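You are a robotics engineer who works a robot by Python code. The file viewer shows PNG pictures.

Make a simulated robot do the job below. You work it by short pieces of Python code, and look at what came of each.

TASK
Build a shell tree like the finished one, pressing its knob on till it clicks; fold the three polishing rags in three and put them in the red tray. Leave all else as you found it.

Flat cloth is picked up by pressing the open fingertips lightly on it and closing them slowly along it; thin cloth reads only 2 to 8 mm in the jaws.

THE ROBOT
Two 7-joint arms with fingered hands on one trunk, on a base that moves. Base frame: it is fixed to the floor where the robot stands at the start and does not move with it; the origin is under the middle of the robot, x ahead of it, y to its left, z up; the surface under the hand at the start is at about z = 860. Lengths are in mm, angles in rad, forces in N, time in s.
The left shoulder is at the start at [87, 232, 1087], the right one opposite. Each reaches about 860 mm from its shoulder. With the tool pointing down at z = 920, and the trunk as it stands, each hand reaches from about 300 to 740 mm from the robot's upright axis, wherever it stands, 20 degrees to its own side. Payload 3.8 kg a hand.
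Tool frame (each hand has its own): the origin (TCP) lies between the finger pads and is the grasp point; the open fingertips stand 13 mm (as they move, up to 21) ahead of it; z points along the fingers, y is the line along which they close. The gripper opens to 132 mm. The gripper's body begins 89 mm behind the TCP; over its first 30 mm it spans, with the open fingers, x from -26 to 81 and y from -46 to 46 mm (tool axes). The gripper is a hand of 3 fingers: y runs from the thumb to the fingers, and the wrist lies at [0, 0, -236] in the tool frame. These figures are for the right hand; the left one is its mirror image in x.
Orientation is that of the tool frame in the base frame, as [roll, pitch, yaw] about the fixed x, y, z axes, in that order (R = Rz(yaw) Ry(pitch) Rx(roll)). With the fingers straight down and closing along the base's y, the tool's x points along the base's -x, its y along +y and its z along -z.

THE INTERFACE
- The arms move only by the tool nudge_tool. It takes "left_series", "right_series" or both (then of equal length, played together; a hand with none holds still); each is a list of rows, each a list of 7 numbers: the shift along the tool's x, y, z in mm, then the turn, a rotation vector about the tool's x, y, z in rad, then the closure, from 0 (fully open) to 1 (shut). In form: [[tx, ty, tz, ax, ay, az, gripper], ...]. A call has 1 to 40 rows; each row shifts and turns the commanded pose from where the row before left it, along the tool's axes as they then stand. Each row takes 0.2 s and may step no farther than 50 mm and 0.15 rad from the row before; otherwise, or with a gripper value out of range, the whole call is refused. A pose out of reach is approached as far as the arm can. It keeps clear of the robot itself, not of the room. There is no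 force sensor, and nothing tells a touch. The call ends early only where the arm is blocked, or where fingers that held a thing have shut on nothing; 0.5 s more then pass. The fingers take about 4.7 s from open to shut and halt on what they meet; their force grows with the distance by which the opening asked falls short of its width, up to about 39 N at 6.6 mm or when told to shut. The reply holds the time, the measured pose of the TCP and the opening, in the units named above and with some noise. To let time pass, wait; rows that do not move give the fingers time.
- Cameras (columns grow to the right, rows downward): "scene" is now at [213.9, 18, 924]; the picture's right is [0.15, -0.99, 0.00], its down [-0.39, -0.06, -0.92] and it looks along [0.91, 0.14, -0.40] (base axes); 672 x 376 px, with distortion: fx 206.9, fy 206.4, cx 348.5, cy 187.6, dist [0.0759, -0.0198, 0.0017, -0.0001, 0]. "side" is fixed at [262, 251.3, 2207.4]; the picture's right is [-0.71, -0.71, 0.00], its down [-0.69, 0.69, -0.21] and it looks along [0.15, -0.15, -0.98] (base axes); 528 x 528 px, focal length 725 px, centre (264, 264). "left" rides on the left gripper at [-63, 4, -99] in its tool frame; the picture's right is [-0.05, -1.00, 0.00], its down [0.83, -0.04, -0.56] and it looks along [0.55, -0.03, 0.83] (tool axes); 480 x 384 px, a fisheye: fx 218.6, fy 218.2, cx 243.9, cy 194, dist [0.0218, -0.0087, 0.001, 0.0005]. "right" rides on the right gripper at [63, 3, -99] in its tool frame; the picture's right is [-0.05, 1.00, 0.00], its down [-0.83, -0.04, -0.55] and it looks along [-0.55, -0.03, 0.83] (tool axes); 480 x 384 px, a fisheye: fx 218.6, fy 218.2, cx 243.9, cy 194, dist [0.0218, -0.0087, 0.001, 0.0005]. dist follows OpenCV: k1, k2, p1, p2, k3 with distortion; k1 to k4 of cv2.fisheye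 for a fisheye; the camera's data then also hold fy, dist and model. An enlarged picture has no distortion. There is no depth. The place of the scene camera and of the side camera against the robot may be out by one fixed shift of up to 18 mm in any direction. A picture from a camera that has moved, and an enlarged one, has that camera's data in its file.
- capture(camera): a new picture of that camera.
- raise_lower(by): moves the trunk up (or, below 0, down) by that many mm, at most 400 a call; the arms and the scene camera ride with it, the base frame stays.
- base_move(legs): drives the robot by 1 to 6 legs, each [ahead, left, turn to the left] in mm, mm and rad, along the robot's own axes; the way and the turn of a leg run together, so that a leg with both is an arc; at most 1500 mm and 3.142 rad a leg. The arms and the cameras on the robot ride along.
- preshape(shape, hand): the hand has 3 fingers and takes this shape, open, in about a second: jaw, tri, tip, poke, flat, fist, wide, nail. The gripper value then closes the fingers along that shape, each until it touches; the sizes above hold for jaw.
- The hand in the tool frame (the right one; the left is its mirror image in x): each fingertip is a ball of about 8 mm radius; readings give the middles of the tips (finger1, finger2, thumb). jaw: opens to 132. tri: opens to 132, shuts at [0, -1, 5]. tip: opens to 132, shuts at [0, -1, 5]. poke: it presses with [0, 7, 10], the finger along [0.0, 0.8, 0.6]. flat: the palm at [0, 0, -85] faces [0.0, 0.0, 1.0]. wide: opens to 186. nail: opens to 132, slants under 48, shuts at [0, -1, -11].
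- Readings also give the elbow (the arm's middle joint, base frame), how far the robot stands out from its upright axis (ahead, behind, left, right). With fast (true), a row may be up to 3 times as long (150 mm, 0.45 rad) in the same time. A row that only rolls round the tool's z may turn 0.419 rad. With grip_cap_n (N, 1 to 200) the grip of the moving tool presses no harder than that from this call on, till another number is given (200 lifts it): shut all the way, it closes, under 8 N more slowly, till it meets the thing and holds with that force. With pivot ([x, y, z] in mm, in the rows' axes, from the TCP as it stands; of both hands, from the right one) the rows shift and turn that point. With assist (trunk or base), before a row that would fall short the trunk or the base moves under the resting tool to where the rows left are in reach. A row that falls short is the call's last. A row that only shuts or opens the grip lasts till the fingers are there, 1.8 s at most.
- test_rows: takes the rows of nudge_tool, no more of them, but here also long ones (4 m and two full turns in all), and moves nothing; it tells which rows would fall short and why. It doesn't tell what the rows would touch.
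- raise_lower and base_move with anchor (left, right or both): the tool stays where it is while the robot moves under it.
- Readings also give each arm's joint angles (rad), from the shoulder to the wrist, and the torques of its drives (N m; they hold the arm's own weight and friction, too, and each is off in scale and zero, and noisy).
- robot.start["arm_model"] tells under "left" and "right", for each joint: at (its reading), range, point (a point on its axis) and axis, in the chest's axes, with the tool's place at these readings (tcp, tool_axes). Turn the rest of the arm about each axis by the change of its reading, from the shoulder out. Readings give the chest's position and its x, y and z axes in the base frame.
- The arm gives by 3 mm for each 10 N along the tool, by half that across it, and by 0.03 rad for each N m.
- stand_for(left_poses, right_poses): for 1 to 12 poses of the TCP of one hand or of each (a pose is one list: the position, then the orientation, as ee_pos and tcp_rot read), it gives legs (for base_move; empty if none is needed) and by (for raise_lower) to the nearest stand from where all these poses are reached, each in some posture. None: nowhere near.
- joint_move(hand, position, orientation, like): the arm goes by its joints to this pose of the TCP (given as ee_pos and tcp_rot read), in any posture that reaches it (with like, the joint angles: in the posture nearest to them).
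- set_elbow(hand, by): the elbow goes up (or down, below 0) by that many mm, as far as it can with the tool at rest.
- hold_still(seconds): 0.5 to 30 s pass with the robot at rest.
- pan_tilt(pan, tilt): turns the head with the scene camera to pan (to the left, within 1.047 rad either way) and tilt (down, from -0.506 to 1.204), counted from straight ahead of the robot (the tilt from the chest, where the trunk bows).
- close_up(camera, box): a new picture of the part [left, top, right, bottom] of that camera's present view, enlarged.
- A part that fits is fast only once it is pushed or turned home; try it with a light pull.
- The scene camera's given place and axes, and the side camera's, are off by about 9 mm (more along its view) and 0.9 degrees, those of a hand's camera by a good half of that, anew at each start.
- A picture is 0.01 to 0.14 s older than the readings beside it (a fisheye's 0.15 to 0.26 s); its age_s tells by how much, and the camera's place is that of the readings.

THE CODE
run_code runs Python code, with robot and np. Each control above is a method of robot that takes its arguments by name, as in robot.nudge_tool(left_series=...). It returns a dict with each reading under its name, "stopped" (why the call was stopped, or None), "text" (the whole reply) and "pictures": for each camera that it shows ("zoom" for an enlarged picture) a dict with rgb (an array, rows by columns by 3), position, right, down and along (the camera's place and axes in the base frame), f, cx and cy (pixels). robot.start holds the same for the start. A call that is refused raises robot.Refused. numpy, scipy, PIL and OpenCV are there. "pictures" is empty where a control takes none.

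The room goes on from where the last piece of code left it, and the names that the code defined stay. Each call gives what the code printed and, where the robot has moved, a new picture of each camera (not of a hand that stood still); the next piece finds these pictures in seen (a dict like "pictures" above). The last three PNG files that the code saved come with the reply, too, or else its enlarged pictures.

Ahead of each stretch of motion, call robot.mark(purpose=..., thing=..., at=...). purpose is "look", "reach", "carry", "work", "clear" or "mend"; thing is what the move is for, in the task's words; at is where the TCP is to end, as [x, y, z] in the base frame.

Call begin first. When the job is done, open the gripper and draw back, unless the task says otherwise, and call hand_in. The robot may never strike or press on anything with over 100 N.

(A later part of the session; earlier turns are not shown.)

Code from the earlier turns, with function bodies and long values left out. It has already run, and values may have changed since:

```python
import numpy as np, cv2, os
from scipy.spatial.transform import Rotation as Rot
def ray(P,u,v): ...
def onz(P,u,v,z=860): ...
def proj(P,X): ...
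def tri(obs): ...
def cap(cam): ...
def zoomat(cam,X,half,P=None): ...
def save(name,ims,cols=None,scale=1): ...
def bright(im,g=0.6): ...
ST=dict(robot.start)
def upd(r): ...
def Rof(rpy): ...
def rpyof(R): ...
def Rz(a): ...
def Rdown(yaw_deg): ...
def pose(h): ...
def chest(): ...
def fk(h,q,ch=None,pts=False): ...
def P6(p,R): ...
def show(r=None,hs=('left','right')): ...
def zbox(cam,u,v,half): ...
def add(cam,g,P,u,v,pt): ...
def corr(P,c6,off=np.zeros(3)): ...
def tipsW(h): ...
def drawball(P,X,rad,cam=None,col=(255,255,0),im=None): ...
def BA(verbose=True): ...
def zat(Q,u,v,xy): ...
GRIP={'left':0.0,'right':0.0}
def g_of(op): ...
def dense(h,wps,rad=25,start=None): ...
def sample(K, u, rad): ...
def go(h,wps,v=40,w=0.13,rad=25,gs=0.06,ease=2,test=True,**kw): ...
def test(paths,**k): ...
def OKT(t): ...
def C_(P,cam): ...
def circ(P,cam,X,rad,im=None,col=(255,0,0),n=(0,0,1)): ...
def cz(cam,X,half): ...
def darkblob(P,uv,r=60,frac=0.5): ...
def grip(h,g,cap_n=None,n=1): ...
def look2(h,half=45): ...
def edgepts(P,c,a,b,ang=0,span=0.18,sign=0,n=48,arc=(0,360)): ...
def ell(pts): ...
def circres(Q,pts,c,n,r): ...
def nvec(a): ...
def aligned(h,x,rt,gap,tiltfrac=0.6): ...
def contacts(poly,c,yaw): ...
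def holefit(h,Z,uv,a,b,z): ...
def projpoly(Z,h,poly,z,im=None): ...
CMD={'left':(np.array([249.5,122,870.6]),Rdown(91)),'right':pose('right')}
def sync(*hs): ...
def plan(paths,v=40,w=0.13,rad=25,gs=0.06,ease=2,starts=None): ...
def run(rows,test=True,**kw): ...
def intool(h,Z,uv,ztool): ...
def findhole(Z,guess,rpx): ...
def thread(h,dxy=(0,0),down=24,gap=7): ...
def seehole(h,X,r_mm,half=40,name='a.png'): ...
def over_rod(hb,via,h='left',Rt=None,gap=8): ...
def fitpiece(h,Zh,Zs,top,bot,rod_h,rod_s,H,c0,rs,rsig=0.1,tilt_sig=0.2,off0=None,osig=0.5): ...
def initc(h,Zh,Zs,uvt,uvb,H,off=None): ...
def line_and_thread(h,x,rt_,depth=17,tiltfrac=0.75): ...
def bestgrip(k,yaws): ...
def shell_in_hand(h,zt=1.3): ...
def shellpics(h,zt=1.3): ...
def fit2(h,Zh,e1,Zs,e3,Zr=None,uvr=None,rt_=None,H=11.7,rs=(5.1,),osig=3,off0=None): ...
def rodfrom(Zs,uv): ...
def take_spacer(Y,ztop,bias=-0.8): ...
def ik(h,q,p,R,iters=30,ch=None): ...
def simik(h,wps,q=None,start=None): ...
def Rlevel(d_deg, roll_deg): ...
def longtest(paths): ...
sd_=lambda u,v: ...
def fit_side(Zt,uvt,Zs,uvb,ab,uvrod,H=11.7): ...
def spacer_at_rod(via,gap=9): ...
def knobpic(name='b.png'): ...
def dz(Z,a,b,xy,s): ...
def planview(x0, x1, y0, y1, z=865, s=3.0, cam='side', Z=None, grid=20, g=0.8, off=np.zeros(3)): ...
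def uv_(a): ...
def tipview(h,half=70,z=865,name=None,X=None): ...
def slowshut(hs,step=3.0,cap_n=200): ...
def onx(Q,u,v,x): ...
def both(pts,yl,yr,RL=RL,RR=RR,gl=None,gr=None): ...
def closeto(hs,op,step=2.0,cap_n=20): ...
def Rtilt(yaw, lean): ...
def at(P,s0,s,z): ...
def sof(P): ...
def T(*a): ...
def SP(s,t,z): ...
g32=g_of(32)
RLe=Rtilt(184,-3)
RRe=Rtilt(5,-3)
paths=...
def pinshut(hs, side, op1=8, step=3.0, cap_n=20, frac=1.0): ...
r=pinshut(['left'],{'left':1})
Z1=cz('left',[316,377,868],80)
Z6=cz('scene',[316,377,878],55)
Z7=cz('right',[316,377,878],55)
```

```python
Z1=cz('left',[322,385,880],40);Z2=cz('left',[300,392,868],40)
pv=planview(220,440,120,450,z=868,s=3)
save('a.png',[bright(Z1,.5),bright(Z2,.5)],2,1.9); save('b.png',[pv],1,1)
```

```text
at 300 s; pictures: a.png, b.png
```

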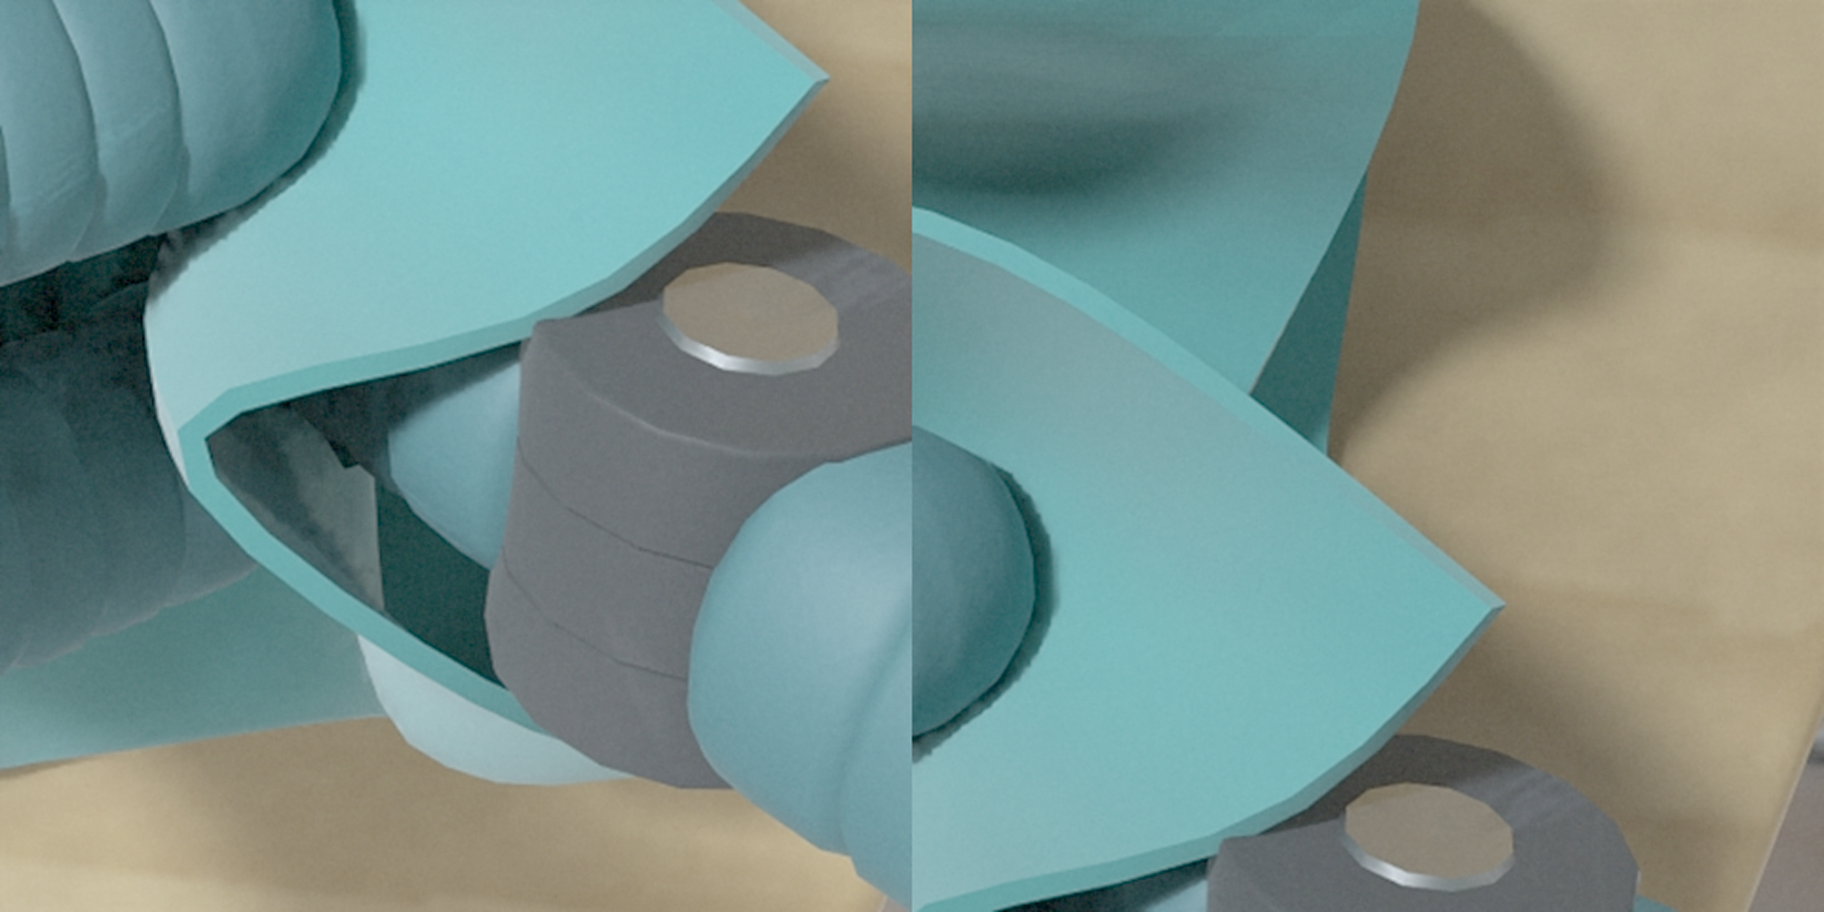

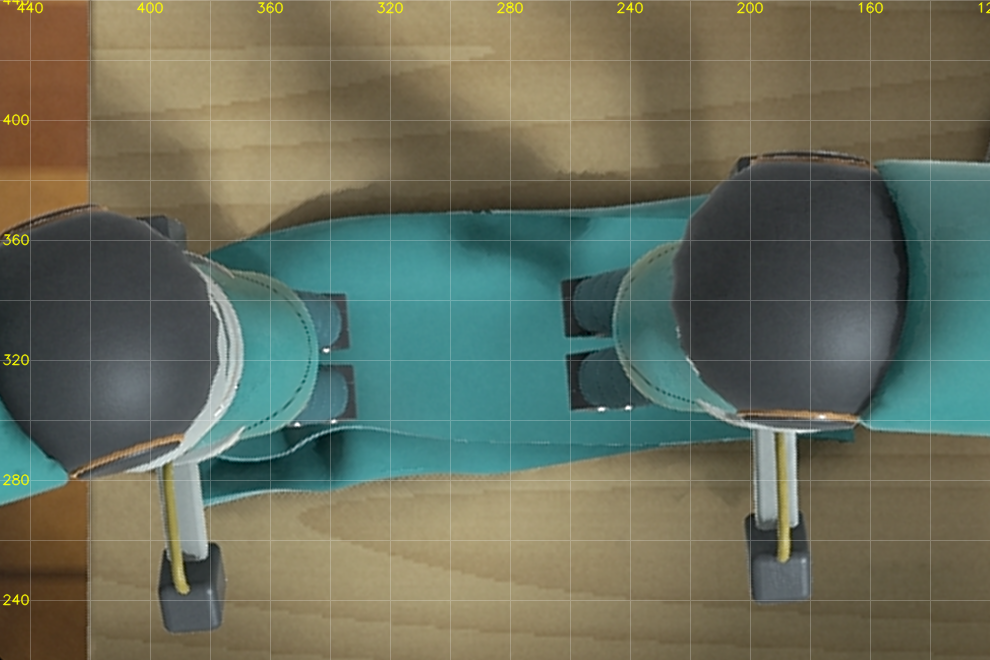

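```python
robot.mark(purpose='carry',thing='folded teal rag (draw it clear of the tree)',at=[315,396,896])
r=go('left',[(np.array([316,381,886.]),RLe,1),(np.array([315,396,896.]),RLe,1)],v=7,rad=5,ease=1); show(r,['left'])
Z1=cz('left',[316,390,875],90);Z6=cz('scene',[316,385,880],60)
save('a.png',[bright(z,.7) for z in (Z1,Z6)],2,1.4)
```

```text
stopped: None t 301.4
left [314.2 395.3 896.9] yaw -176.1 tilt 3.0 open 4.8 tips [[-12.8, 4.9, 2.8], [11.7, 3.2, 2.6], [0.3, -6.3, 1.2]] q [2.529, 1.368, -1.983, 2.196, -1.241, 1.164, 2.812] elbow [178.2, 657.0, 1227.9]
base [-106.1, 214.5, -0.001] chest [-62.9, 208.6, 1071.8]
at 301 s; pictures: scene, left, side, a.png
```

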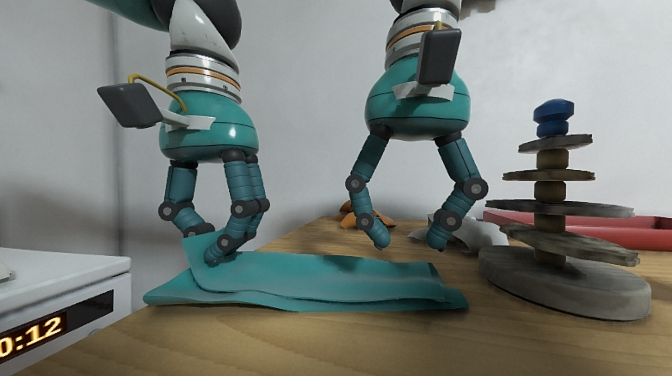

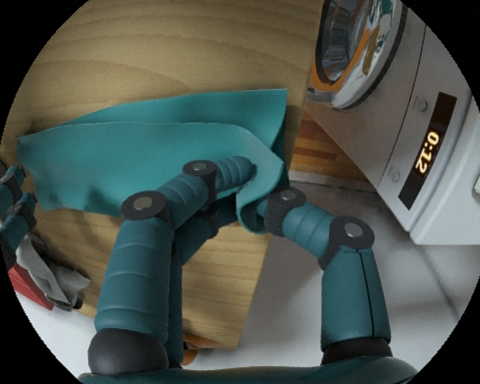

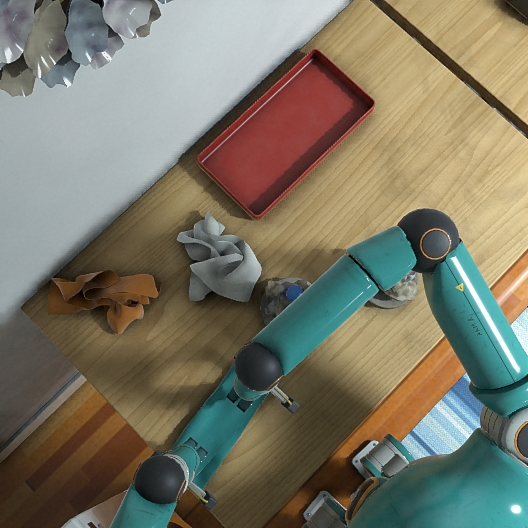

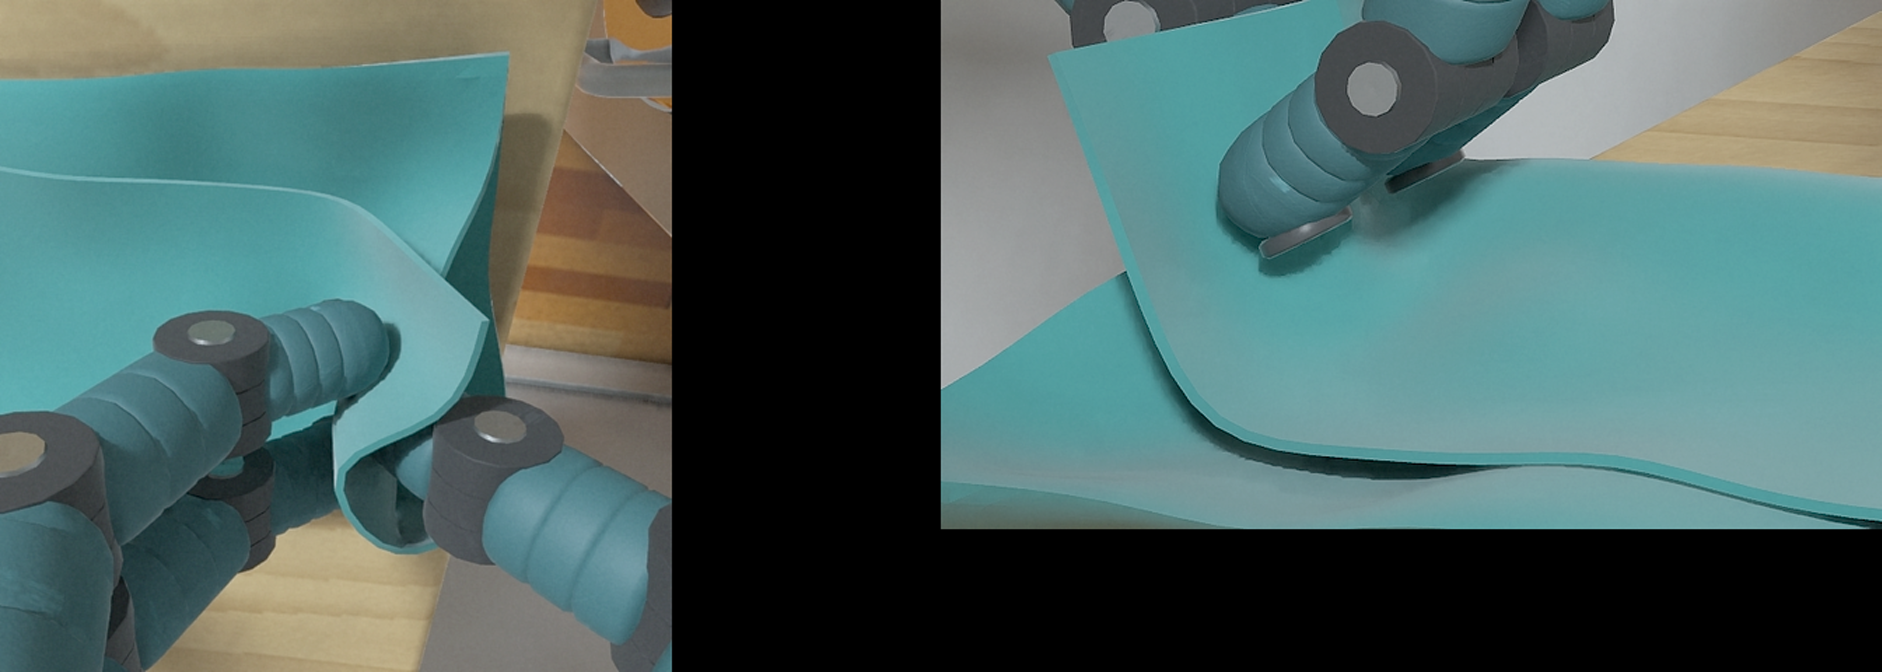

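```python
b=planview(260,400,130,280,z=868,s=5,cam='right',grid=10)
pv=planview(220,440,120,450,z=868,s=3)
Z=cz('scene',[335,185,872],45)
save('a.png',[b,bright(Z,.7)],2,1.2); save('b.png',[pv],1,1)
```

```text
at 301 s; pictures: a.png, b.png
```

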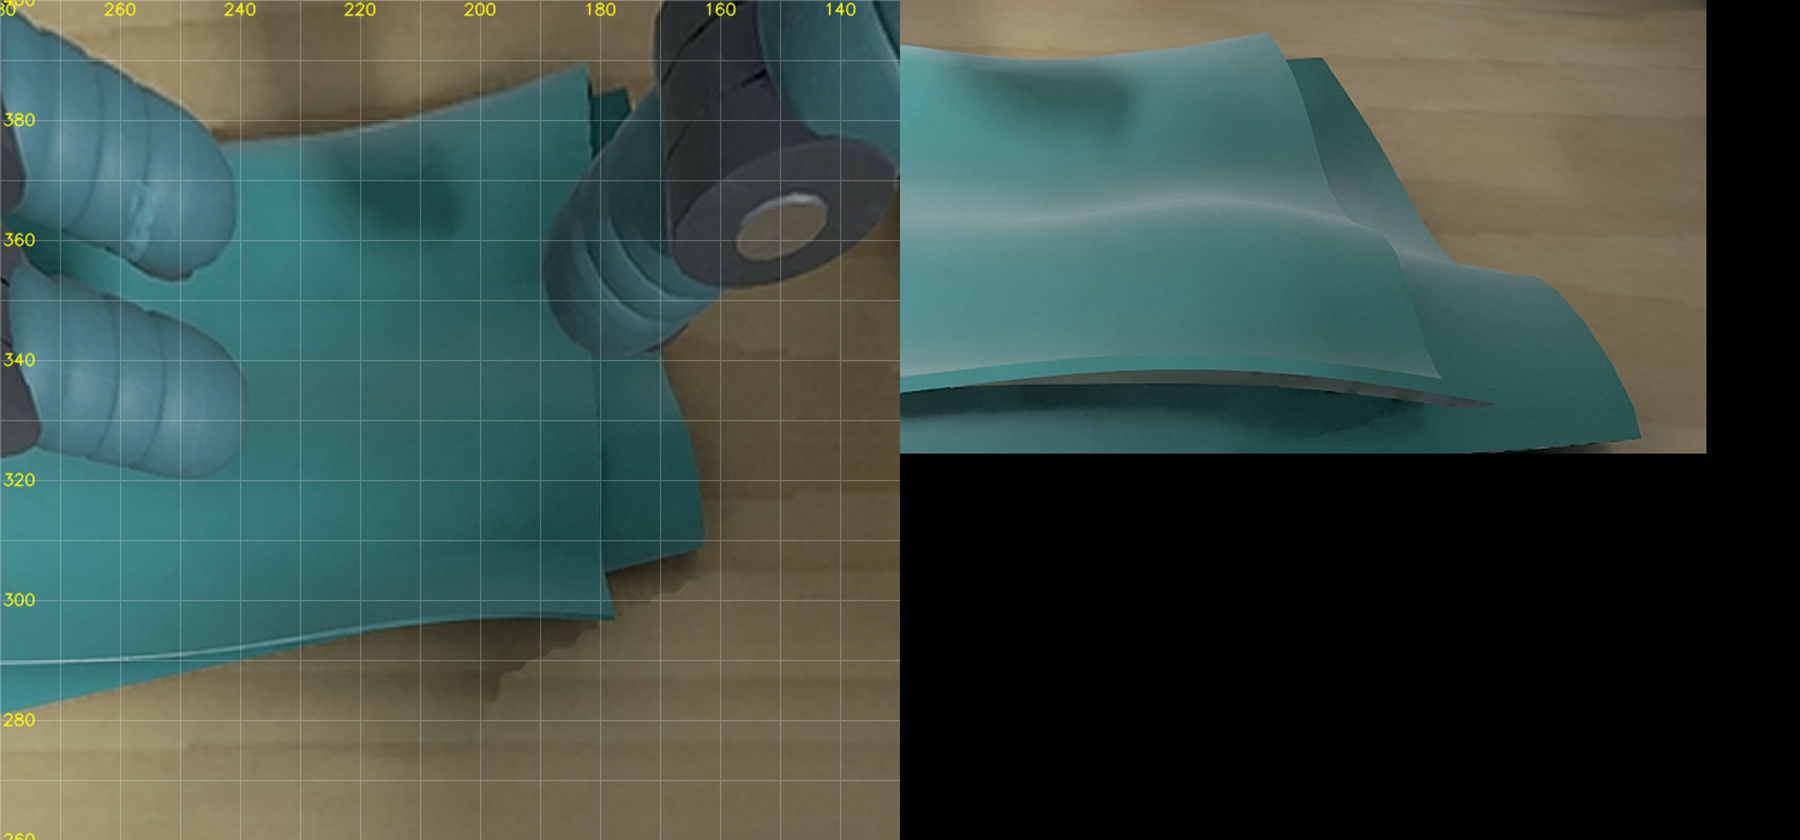

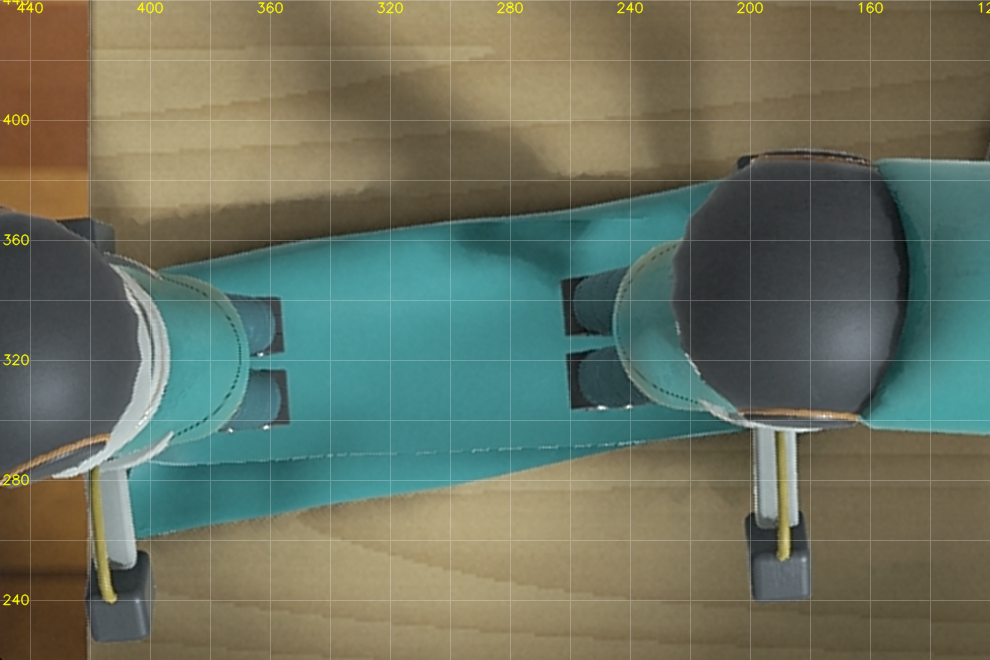

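```python
RRe=Rtilt(8,-4); g35=g_of(35)
robot.mark(purpose='reach',thing='folded teal rag (pinch its right end)',at=[343,188,872])
r=go('right',[(np.array([343,188,895.]),RRe,g35),(np.array([343,188,871.5]),RRe,g35)],v=12,rad=10,ease=1); show(r,['right'])
A=[bright(cz('right',[343,188,868],80),.7),bright(cz('scene',[343,188,875],50),.7)]
save('a.png',A,2,1.4)
```

```text
right measured - commanded [ 0.2 -0.4  4.2] ang 0.010
stopped: None t 303.3
right [343.2 187.6 875.7] yaw 7.7 tilt 3.5 open 36.7 tips [[12.3, 24.9, 5.2], [-12.4, 24.6, 5.2], [0.8, -25.8, 2.9]] q [2.222, 0.866, -1.569, 1.885, 1.808, -1.295, -0.251] elbow [283.1, -114.1, 1169.1]
base [-106.2, 214.5, -0.001] chest [-63.8, 208.7, 1072.8]
at 303 s; pictures: scene, right, side, a.png
```

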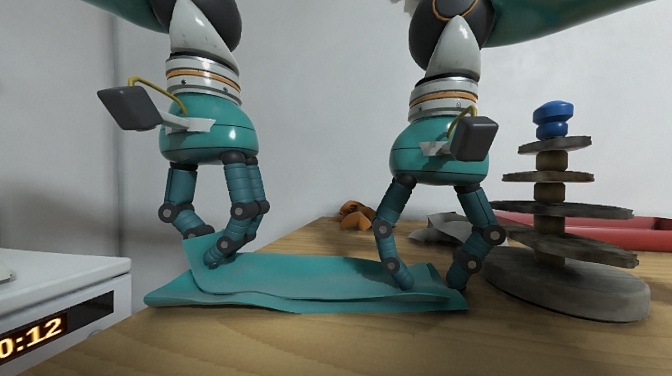

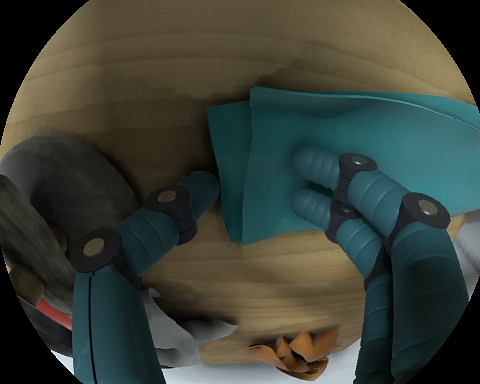

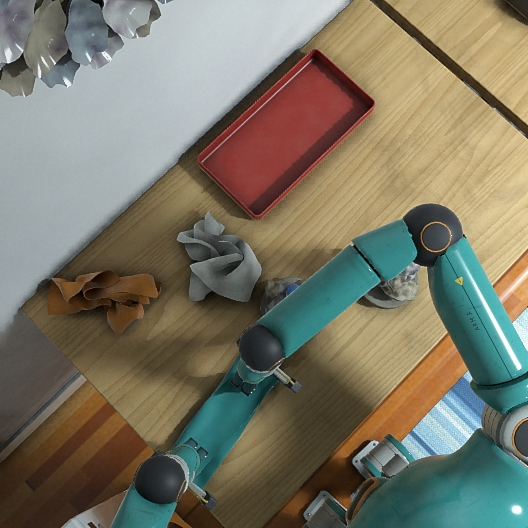

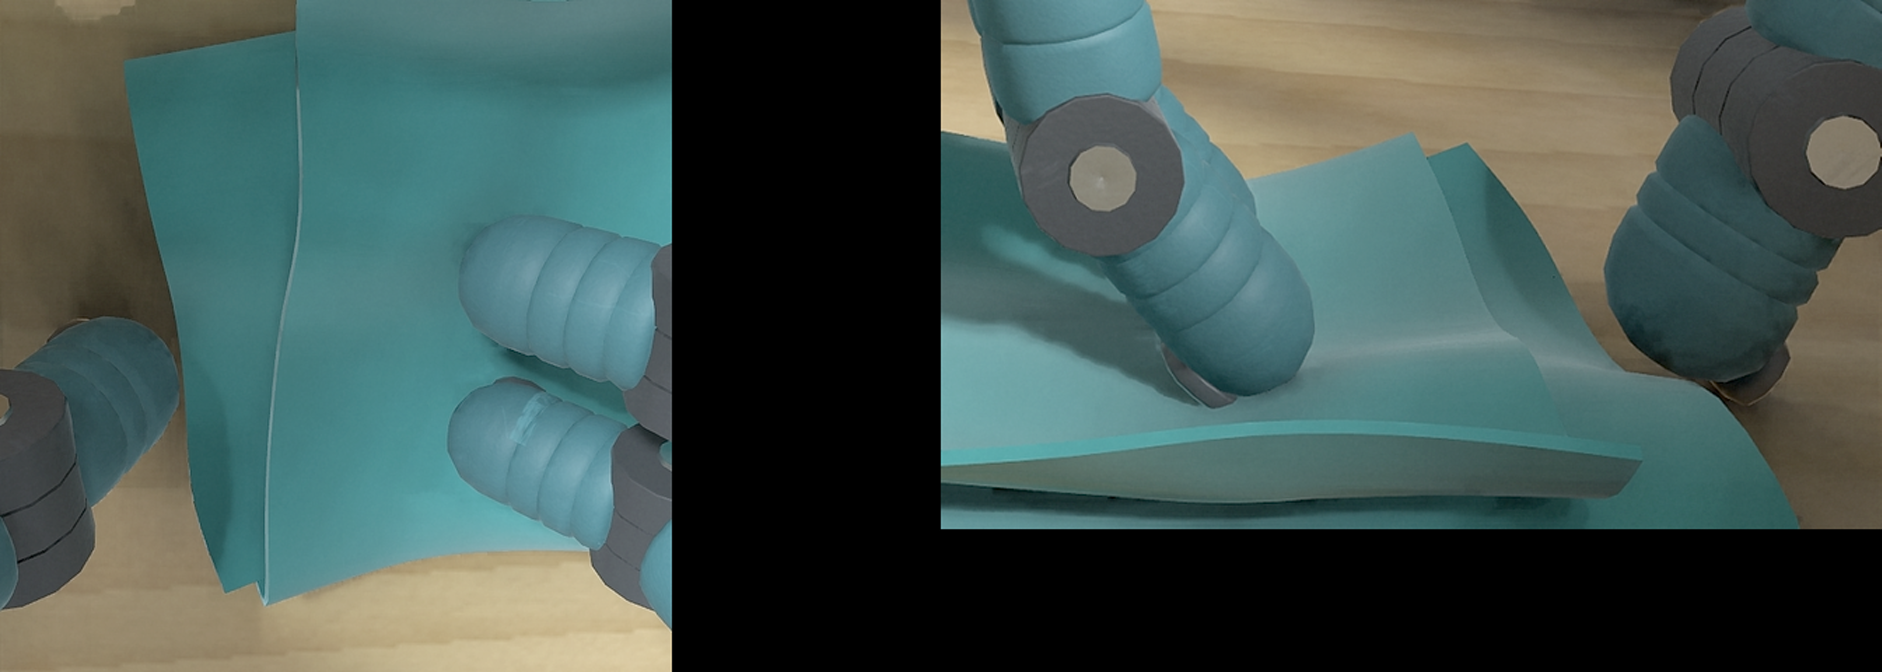

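```python
r=pinshut(['right'],{'right':1},frac=0.7); show(r,['right'])
A=[bright(cz('right',[343,195,872],80),.7),bright(cz('scene',[343,195,878],50),.7)]
save('a.png',A,2,1.4)
```

```text
right measured - commanded [-0.2  0.8  2.9] ang 0.006
stopped: None t 306.4
right [341.5 198.2 874.4] yaw 7.8 tilt 4.1 open 9.9 tips [[11.9, 8.7, 3.3], [-11.8, 9.0, 2.7], [0.0, -7.3, 1.1]] q [2.22, 0.843, -1.562, 1.874, 1.806, -1.286, -0.239] elbow [285.8, -107.1, 1167.1]
base [-106.2, 214.5, -0.001] chest [-63.8, 208.9, 1072.6]
at 306 s; pictures: scene, right, side, a.png
```

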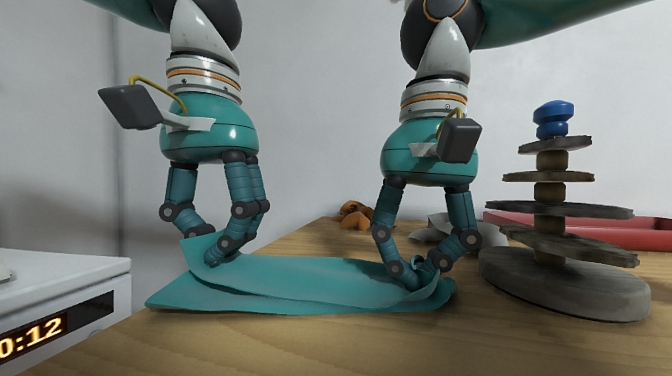

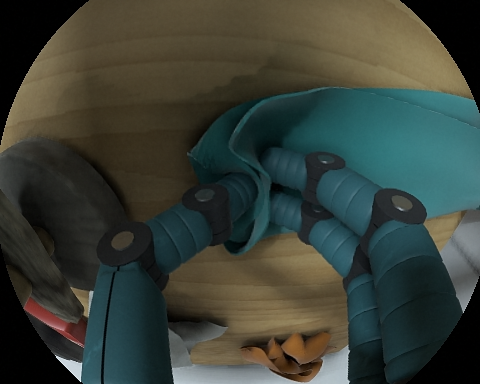

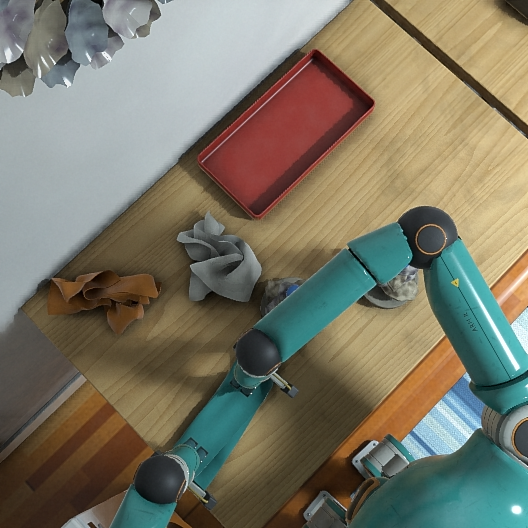

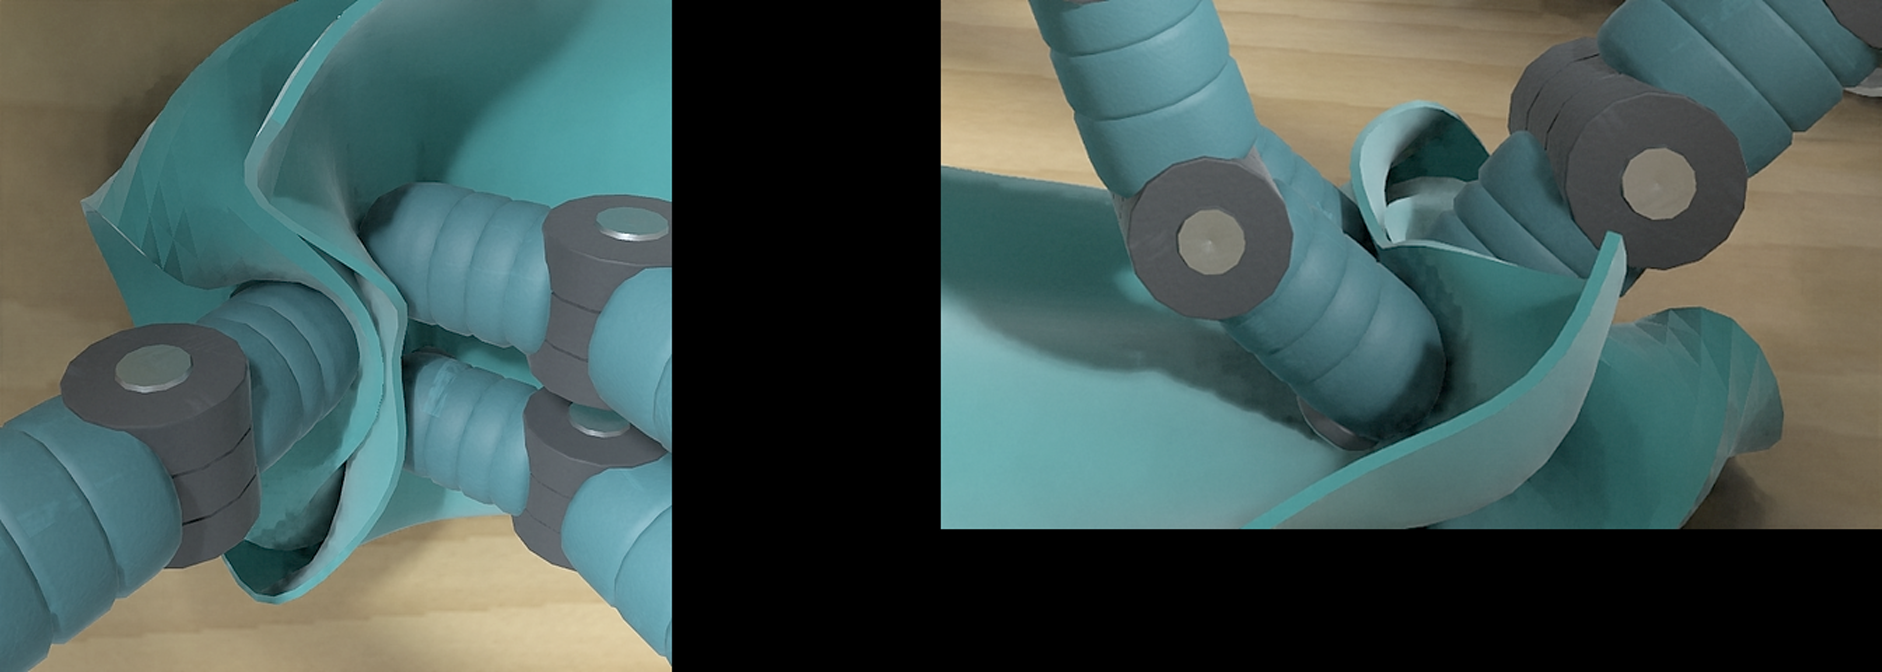

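```python
robot.mark(purpose='carry',thing='folded teal rag to the red tray',at=[320,394,930])
paths={'left':[(np.array([316,394,903.]),RLe,1),(np.array([320,394,930.]),Rtilt(183,-3),1)],'right':[(np.array([341,199,900.]),RRe,1),(np.array([338,200,930.]),Rtilt(5,-3),1)]}
r=run(plan(paths,v=10,rad=8,ease=1)); show(r,['left','right'])
H=cap('scene')
save('b.png',[bright(cap('left'),.7),bright(cap('right'),.7)],2,2); save('c.png',[bright(cz('scene',[325,295,900],125),.8)],1,2)
```

```text
left measured - commanded [-0.5 -0.8  1.3] ang 0.004
stopped: None t 308.3
left [319.5 393.2 931.3] yaw -177.1 tilt 3.0 open 4.1 tips [[-12.8, 4.9, 2.8], [11.7, 3.2, 2.6], [-0.8, -5.9, 1.5]] q [2.573, 1.374, -1.934, 2.143, -1.154, 1.248, 2.749] elbow [172.0, 656.0, 1236.9]
right [337.9 200.  929.1] yaw 5.1 tilt 3.2 open 6.5 tips [[11.4, 9.4, 4.7], [-12.2, 8.6, 2.6], [0.6, -6.0, 0.2]] q [2.314, 0.857, -1.515, 1.852, 1.909, -1.379, -0.204] elbow [277.1, -104.1, 1196.0]
base [-106.1, 214.5, -0.001] chest [-63.1, 208.8, 1072.6]
at 308 s; pictures: scene, right, left, side, b.png, c.png
```

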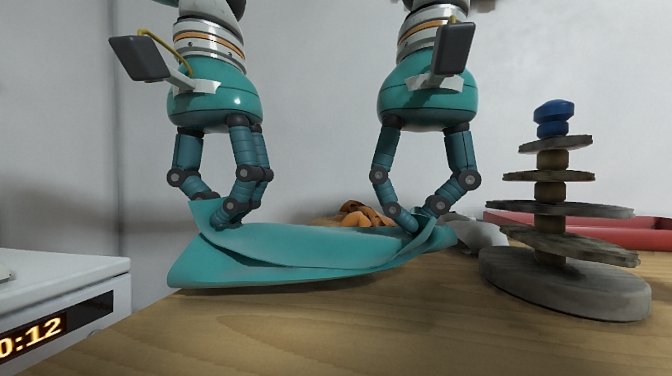

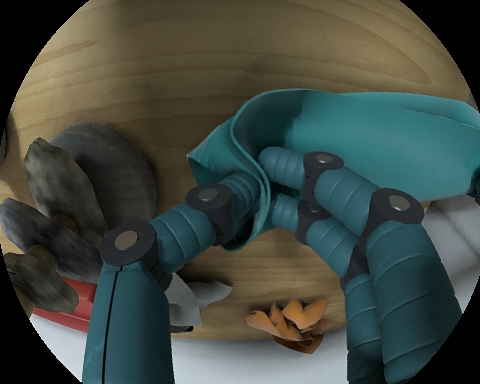

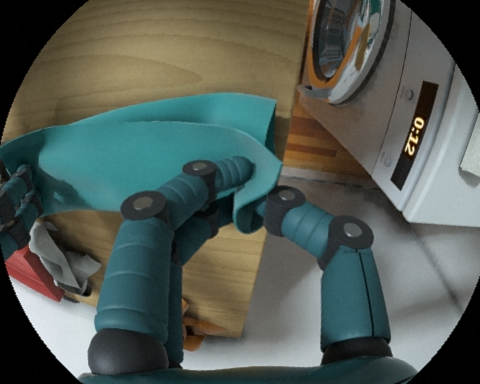

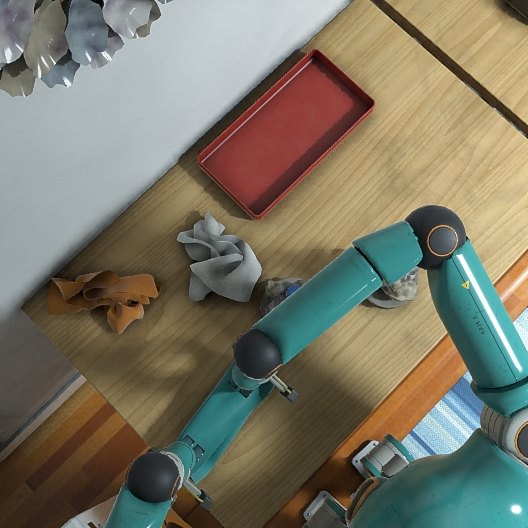

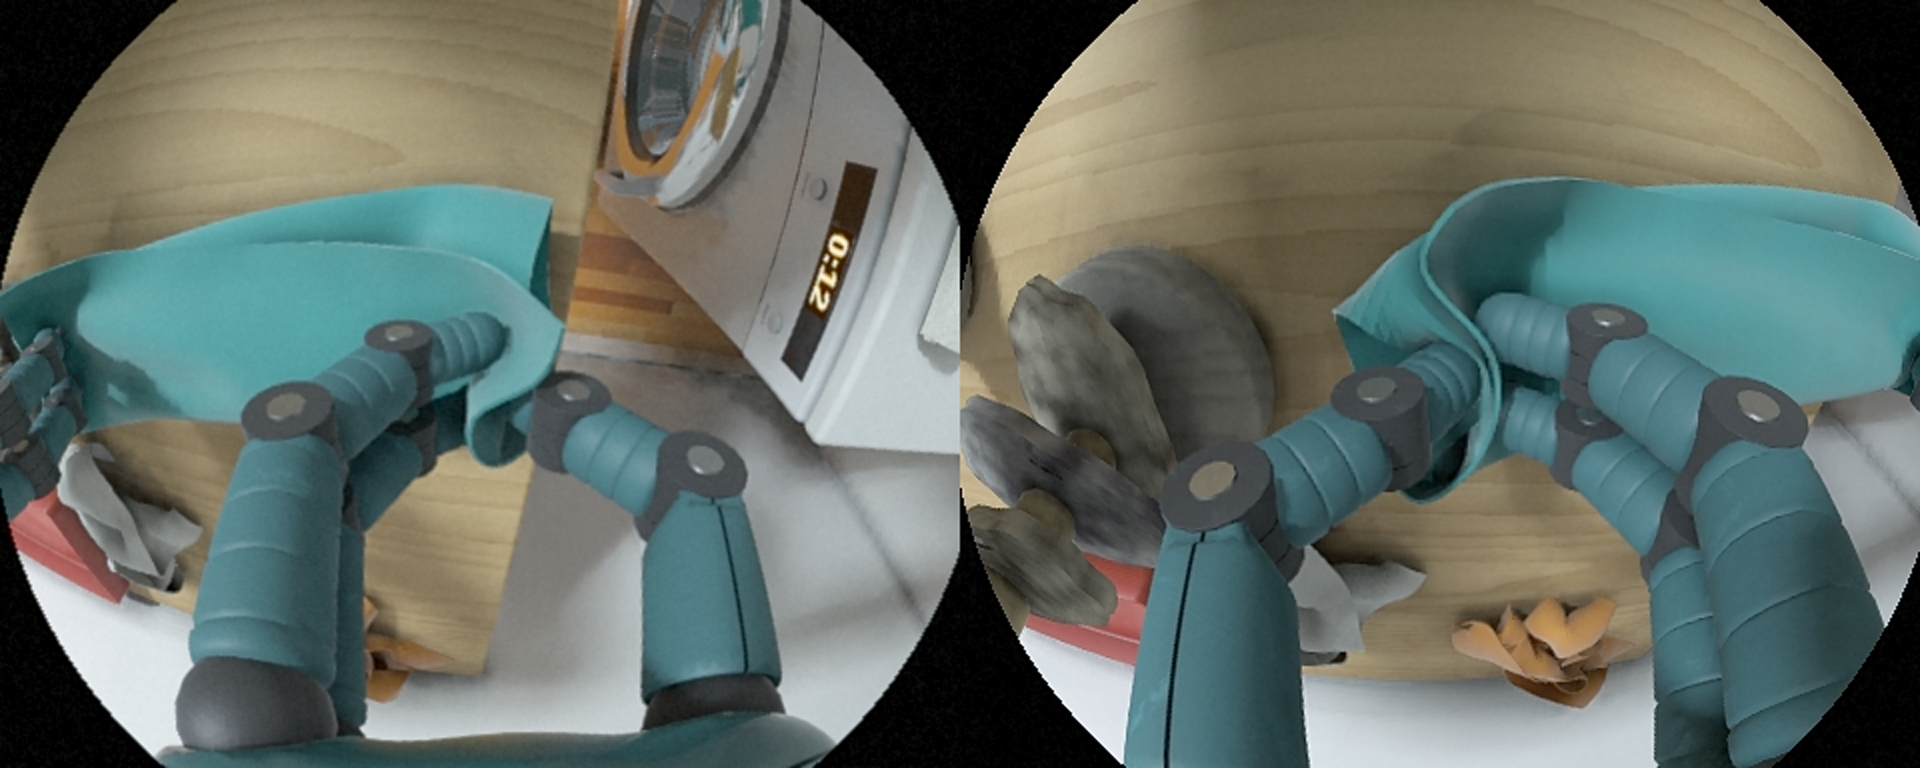

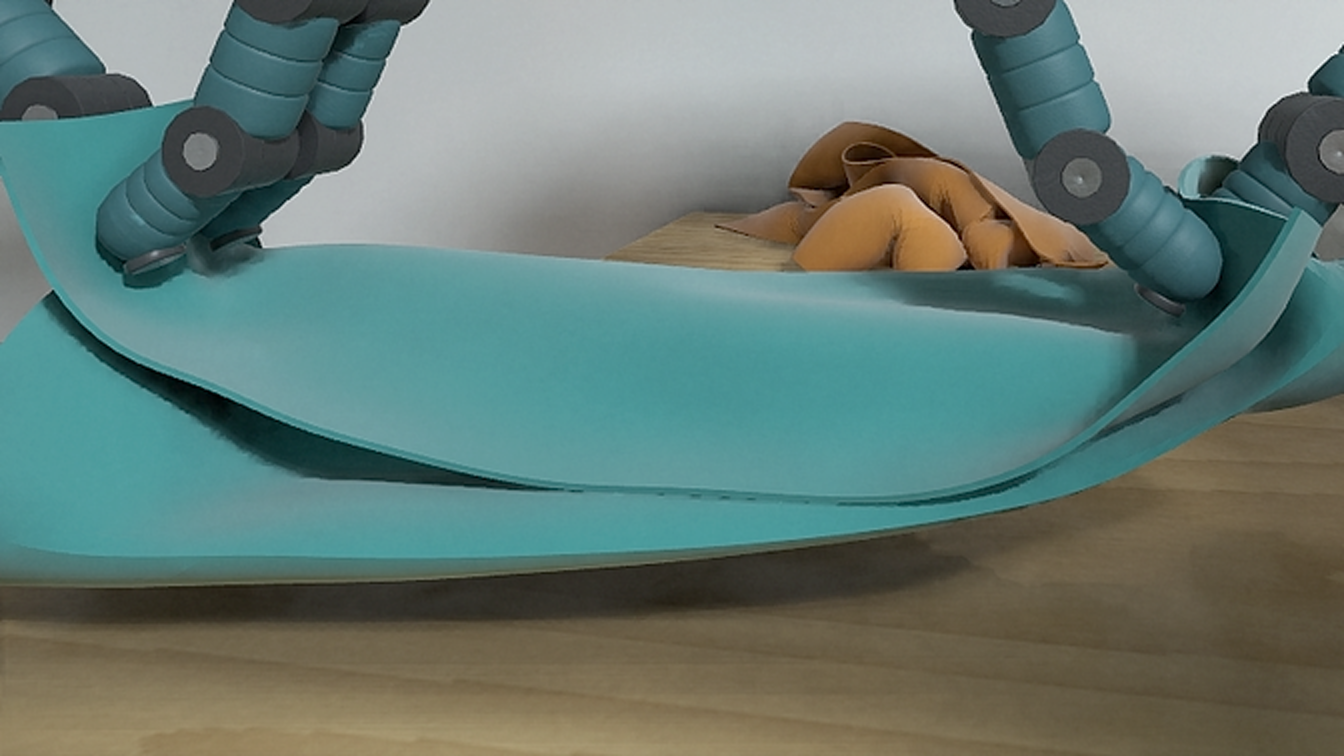

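```python
for h,y,R in (('left',312,Rdown(180)),('right',117,Rdown(0))):
    print(h, simik(h,[(np.array([450,y+40,1100.]),R,1),(np.array([560,y,1050.]),R,1),(np.array([560,y,900.]),R,1)]))
```

```text
   [2.65, 0.97, -1.8, 1.25, -0.95, 1.7, 2.35] err 0.000 elbow [ 223.9  539.5 1279.8]
   [2.41, 0.38, -1.82, 0.16, -1.02, 1.85, 1.87] err 0.009 elbow [ 281.2  370.2 1188.6]
   [2.04, 0.0, -2.1, 0.03, -0.88, 1.97, 1.49] err 0.911 elbow [ 265.7  293.6 1027.5]
left [ 2.   0.  -2.1  0.  -0.9  2.   1.5]
   [2.53, 0.75, -1.5, 1.1, 2.05, -1.81, -0.64] err 0.000 elbow [ 259.1  -57.5 1252.8]
   [2.4, 0.26, -1.64, 0.03, 1.91, -1.9, -1.37] err 0.013 elbow [ 273.    88.1 1177. ]
   [2.08, -0.09, -1.88, 0.03, 2.04, -1.92, -1.73] err 1.031 elbow [ 249.   155.8 1038.1]
right [ 2.1 -0.1 -1.9  0.   2.  -1.9 -1.7]
at 308 s; pictures: none, as the robot has not moved
```

```python
for h in('left','right'): print(np.round(fk(h,ST[h+'_joint angles'],pts=True)[2],0).tolist(), ST[h+'_elbow'])
print(ST['trunk travel left (down, up)'],ST['stands out'],ST['chest position'],ST['chest axes'])
```

```text
[[-45.0, 383.0, 1064.0], [-20.0, 441.0, 1091.0], [31.0, 510.0, 1135.0], [172.0, 656.0, 1237.0], [237.0, 582.0, 1222.0], [319.0, 406.0, 1168.0], [320.0, 403.0, 1113.0]] [172.0, 656.0, 1236.9]
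[[-45.0, 35.0, 1064.0], [-17.0, -24.0, 1086.0], [68.0, -56.0, 1119.0], [277.0, -104.0, 1196.0], [316.0, -12.0, 1192.0], [338.0, 187.0, 1164.0], [338.0, 190.0, 1110.0]] [277.1, -104.1, 1196.0]
[-373.0, 108.0] [480.0, 280.0, 530.0, 380.0] [-63.1, 208.8, 1072.6] [[0.8914, 0.0012, -0.4532], [-0.0013, 1.0, 0.0], [0.4532, 0.0006, 0.8914]]
at 308 s; pictures: none, as the robot has not moved
```

```python
def Rc(yaw,lean,pitch): return Rot.from_euler('y',-pitch,degrees=True).as_matrix()@Rtilt(yaw,lean)
print(Rc(180,-3,10)[:,2])
robot.mark(purpose='carry',thing='folded teal rag to the red tray',at=[610,-74,900])
paths={'left':[(np.array([390,390,1000.]),Rc(181,-3,0),1),(np.array([490,351,1045.]),Rc(180,-3,5),1)],'right':[(np.array([398,196,1000.]),Rc(2,-3,0),1),(np.array([490,157,1045.]),Rc(0,-3,5),1)]}
r=run(plan(paths,v=26,rad=30)); show(r,['left','right'])
assert min(ST['left_elbow'][2],ST['right_elbow'][2])>1170
r=upd(robot.base_move(legs=[[54,-404,0]])); sync(); show(r,['left','right']); print(r['text'][:200])
pv=planview(480,740,-380,40,z=866,s=2.5)
save('a.png',[pv],1,1); save('b.png',[bright(cap('left'),.7),bright(cap('right'),.7)],2,2); save('c.png',[cap('scene')['rgb']],1,2)
```

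```text
[ 0.2 -0.1 -1. ]
   left measured - commanded [-0.7 -2.3  0.4] ang 0.005
stopped: None t 311.0
left [ 489.3  348.7 1045.4] yaw 179.8 tilt 5.7 open 4.1 tips [[-12.8, 4.9, 2.8], [11.7, 3.2, 2.6], [-0.8, -5.9, 1.5]] q [2.56, 0.977, -1.817, 1.299, -1.026, 1.497, 2.33] elbow [237.0, 546.9, 1258.1]
right [ 489.8  156.8 1043.8] yaw 0.1 tilt 6.0 open 6.5 tips [[11.4, 9.4, 4.7], [-12.2, 8.6, 2.6], [0.6, -6.0, 0.2]] q [2.41, 0.782, -1.496, 1.178, 1.936, -1.625, -0.646] elbow [272.0, -73.9, 1223.1]
base [-106.2, 214.5, -0.001] chest [-63.4, 208.9, 1073.5]
stopped: None t 315.2
left [ 544.6  -49.3 1046.1] yaw -179.5 tilt 5.8 open 4.1 tips [[-12.8, 4.9, 2.8], [11.7, 3.2, 2.6], [-0.8, -5.9, 1.5]] q [2.56, 0.977, -1.817, 1.297, -1.026, 1.499, 2.33] elbow [289.2, 146.1, 1258.0]
right [ 547.3 -241.5 1043.9] yaw 0.7 tilt 6.0 open 6.5 tips [[11.4, 9.4, 4.7], [-12.2, 8.6, 2.6], [0.6, -6.0, 0.2]] q [2.41, 0.782, -1.494, 1.178, 1.934, -1.625, -0.648] elbow [331.9, -475.8, 1222.9]
base [-48.0, -194.6, 0.009] chest [-6.9, -195.7, 1073.6]
time_s: 315.2
left_ee_pos: [544.6, -49.3, 1046.1]
left_tcp_rot: [3.095, -0.089, 0.009]
left_opening: 4.1
left_shape: jaw
left_fingertips: [[-12.8, 4.9, 2.8], [11.7, 3.2, 2.6], [-0.8, -5.9, 1.5]]
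left_
at 315 s; pictures: scene, right, left, side, a.png, b.png, c.png
```

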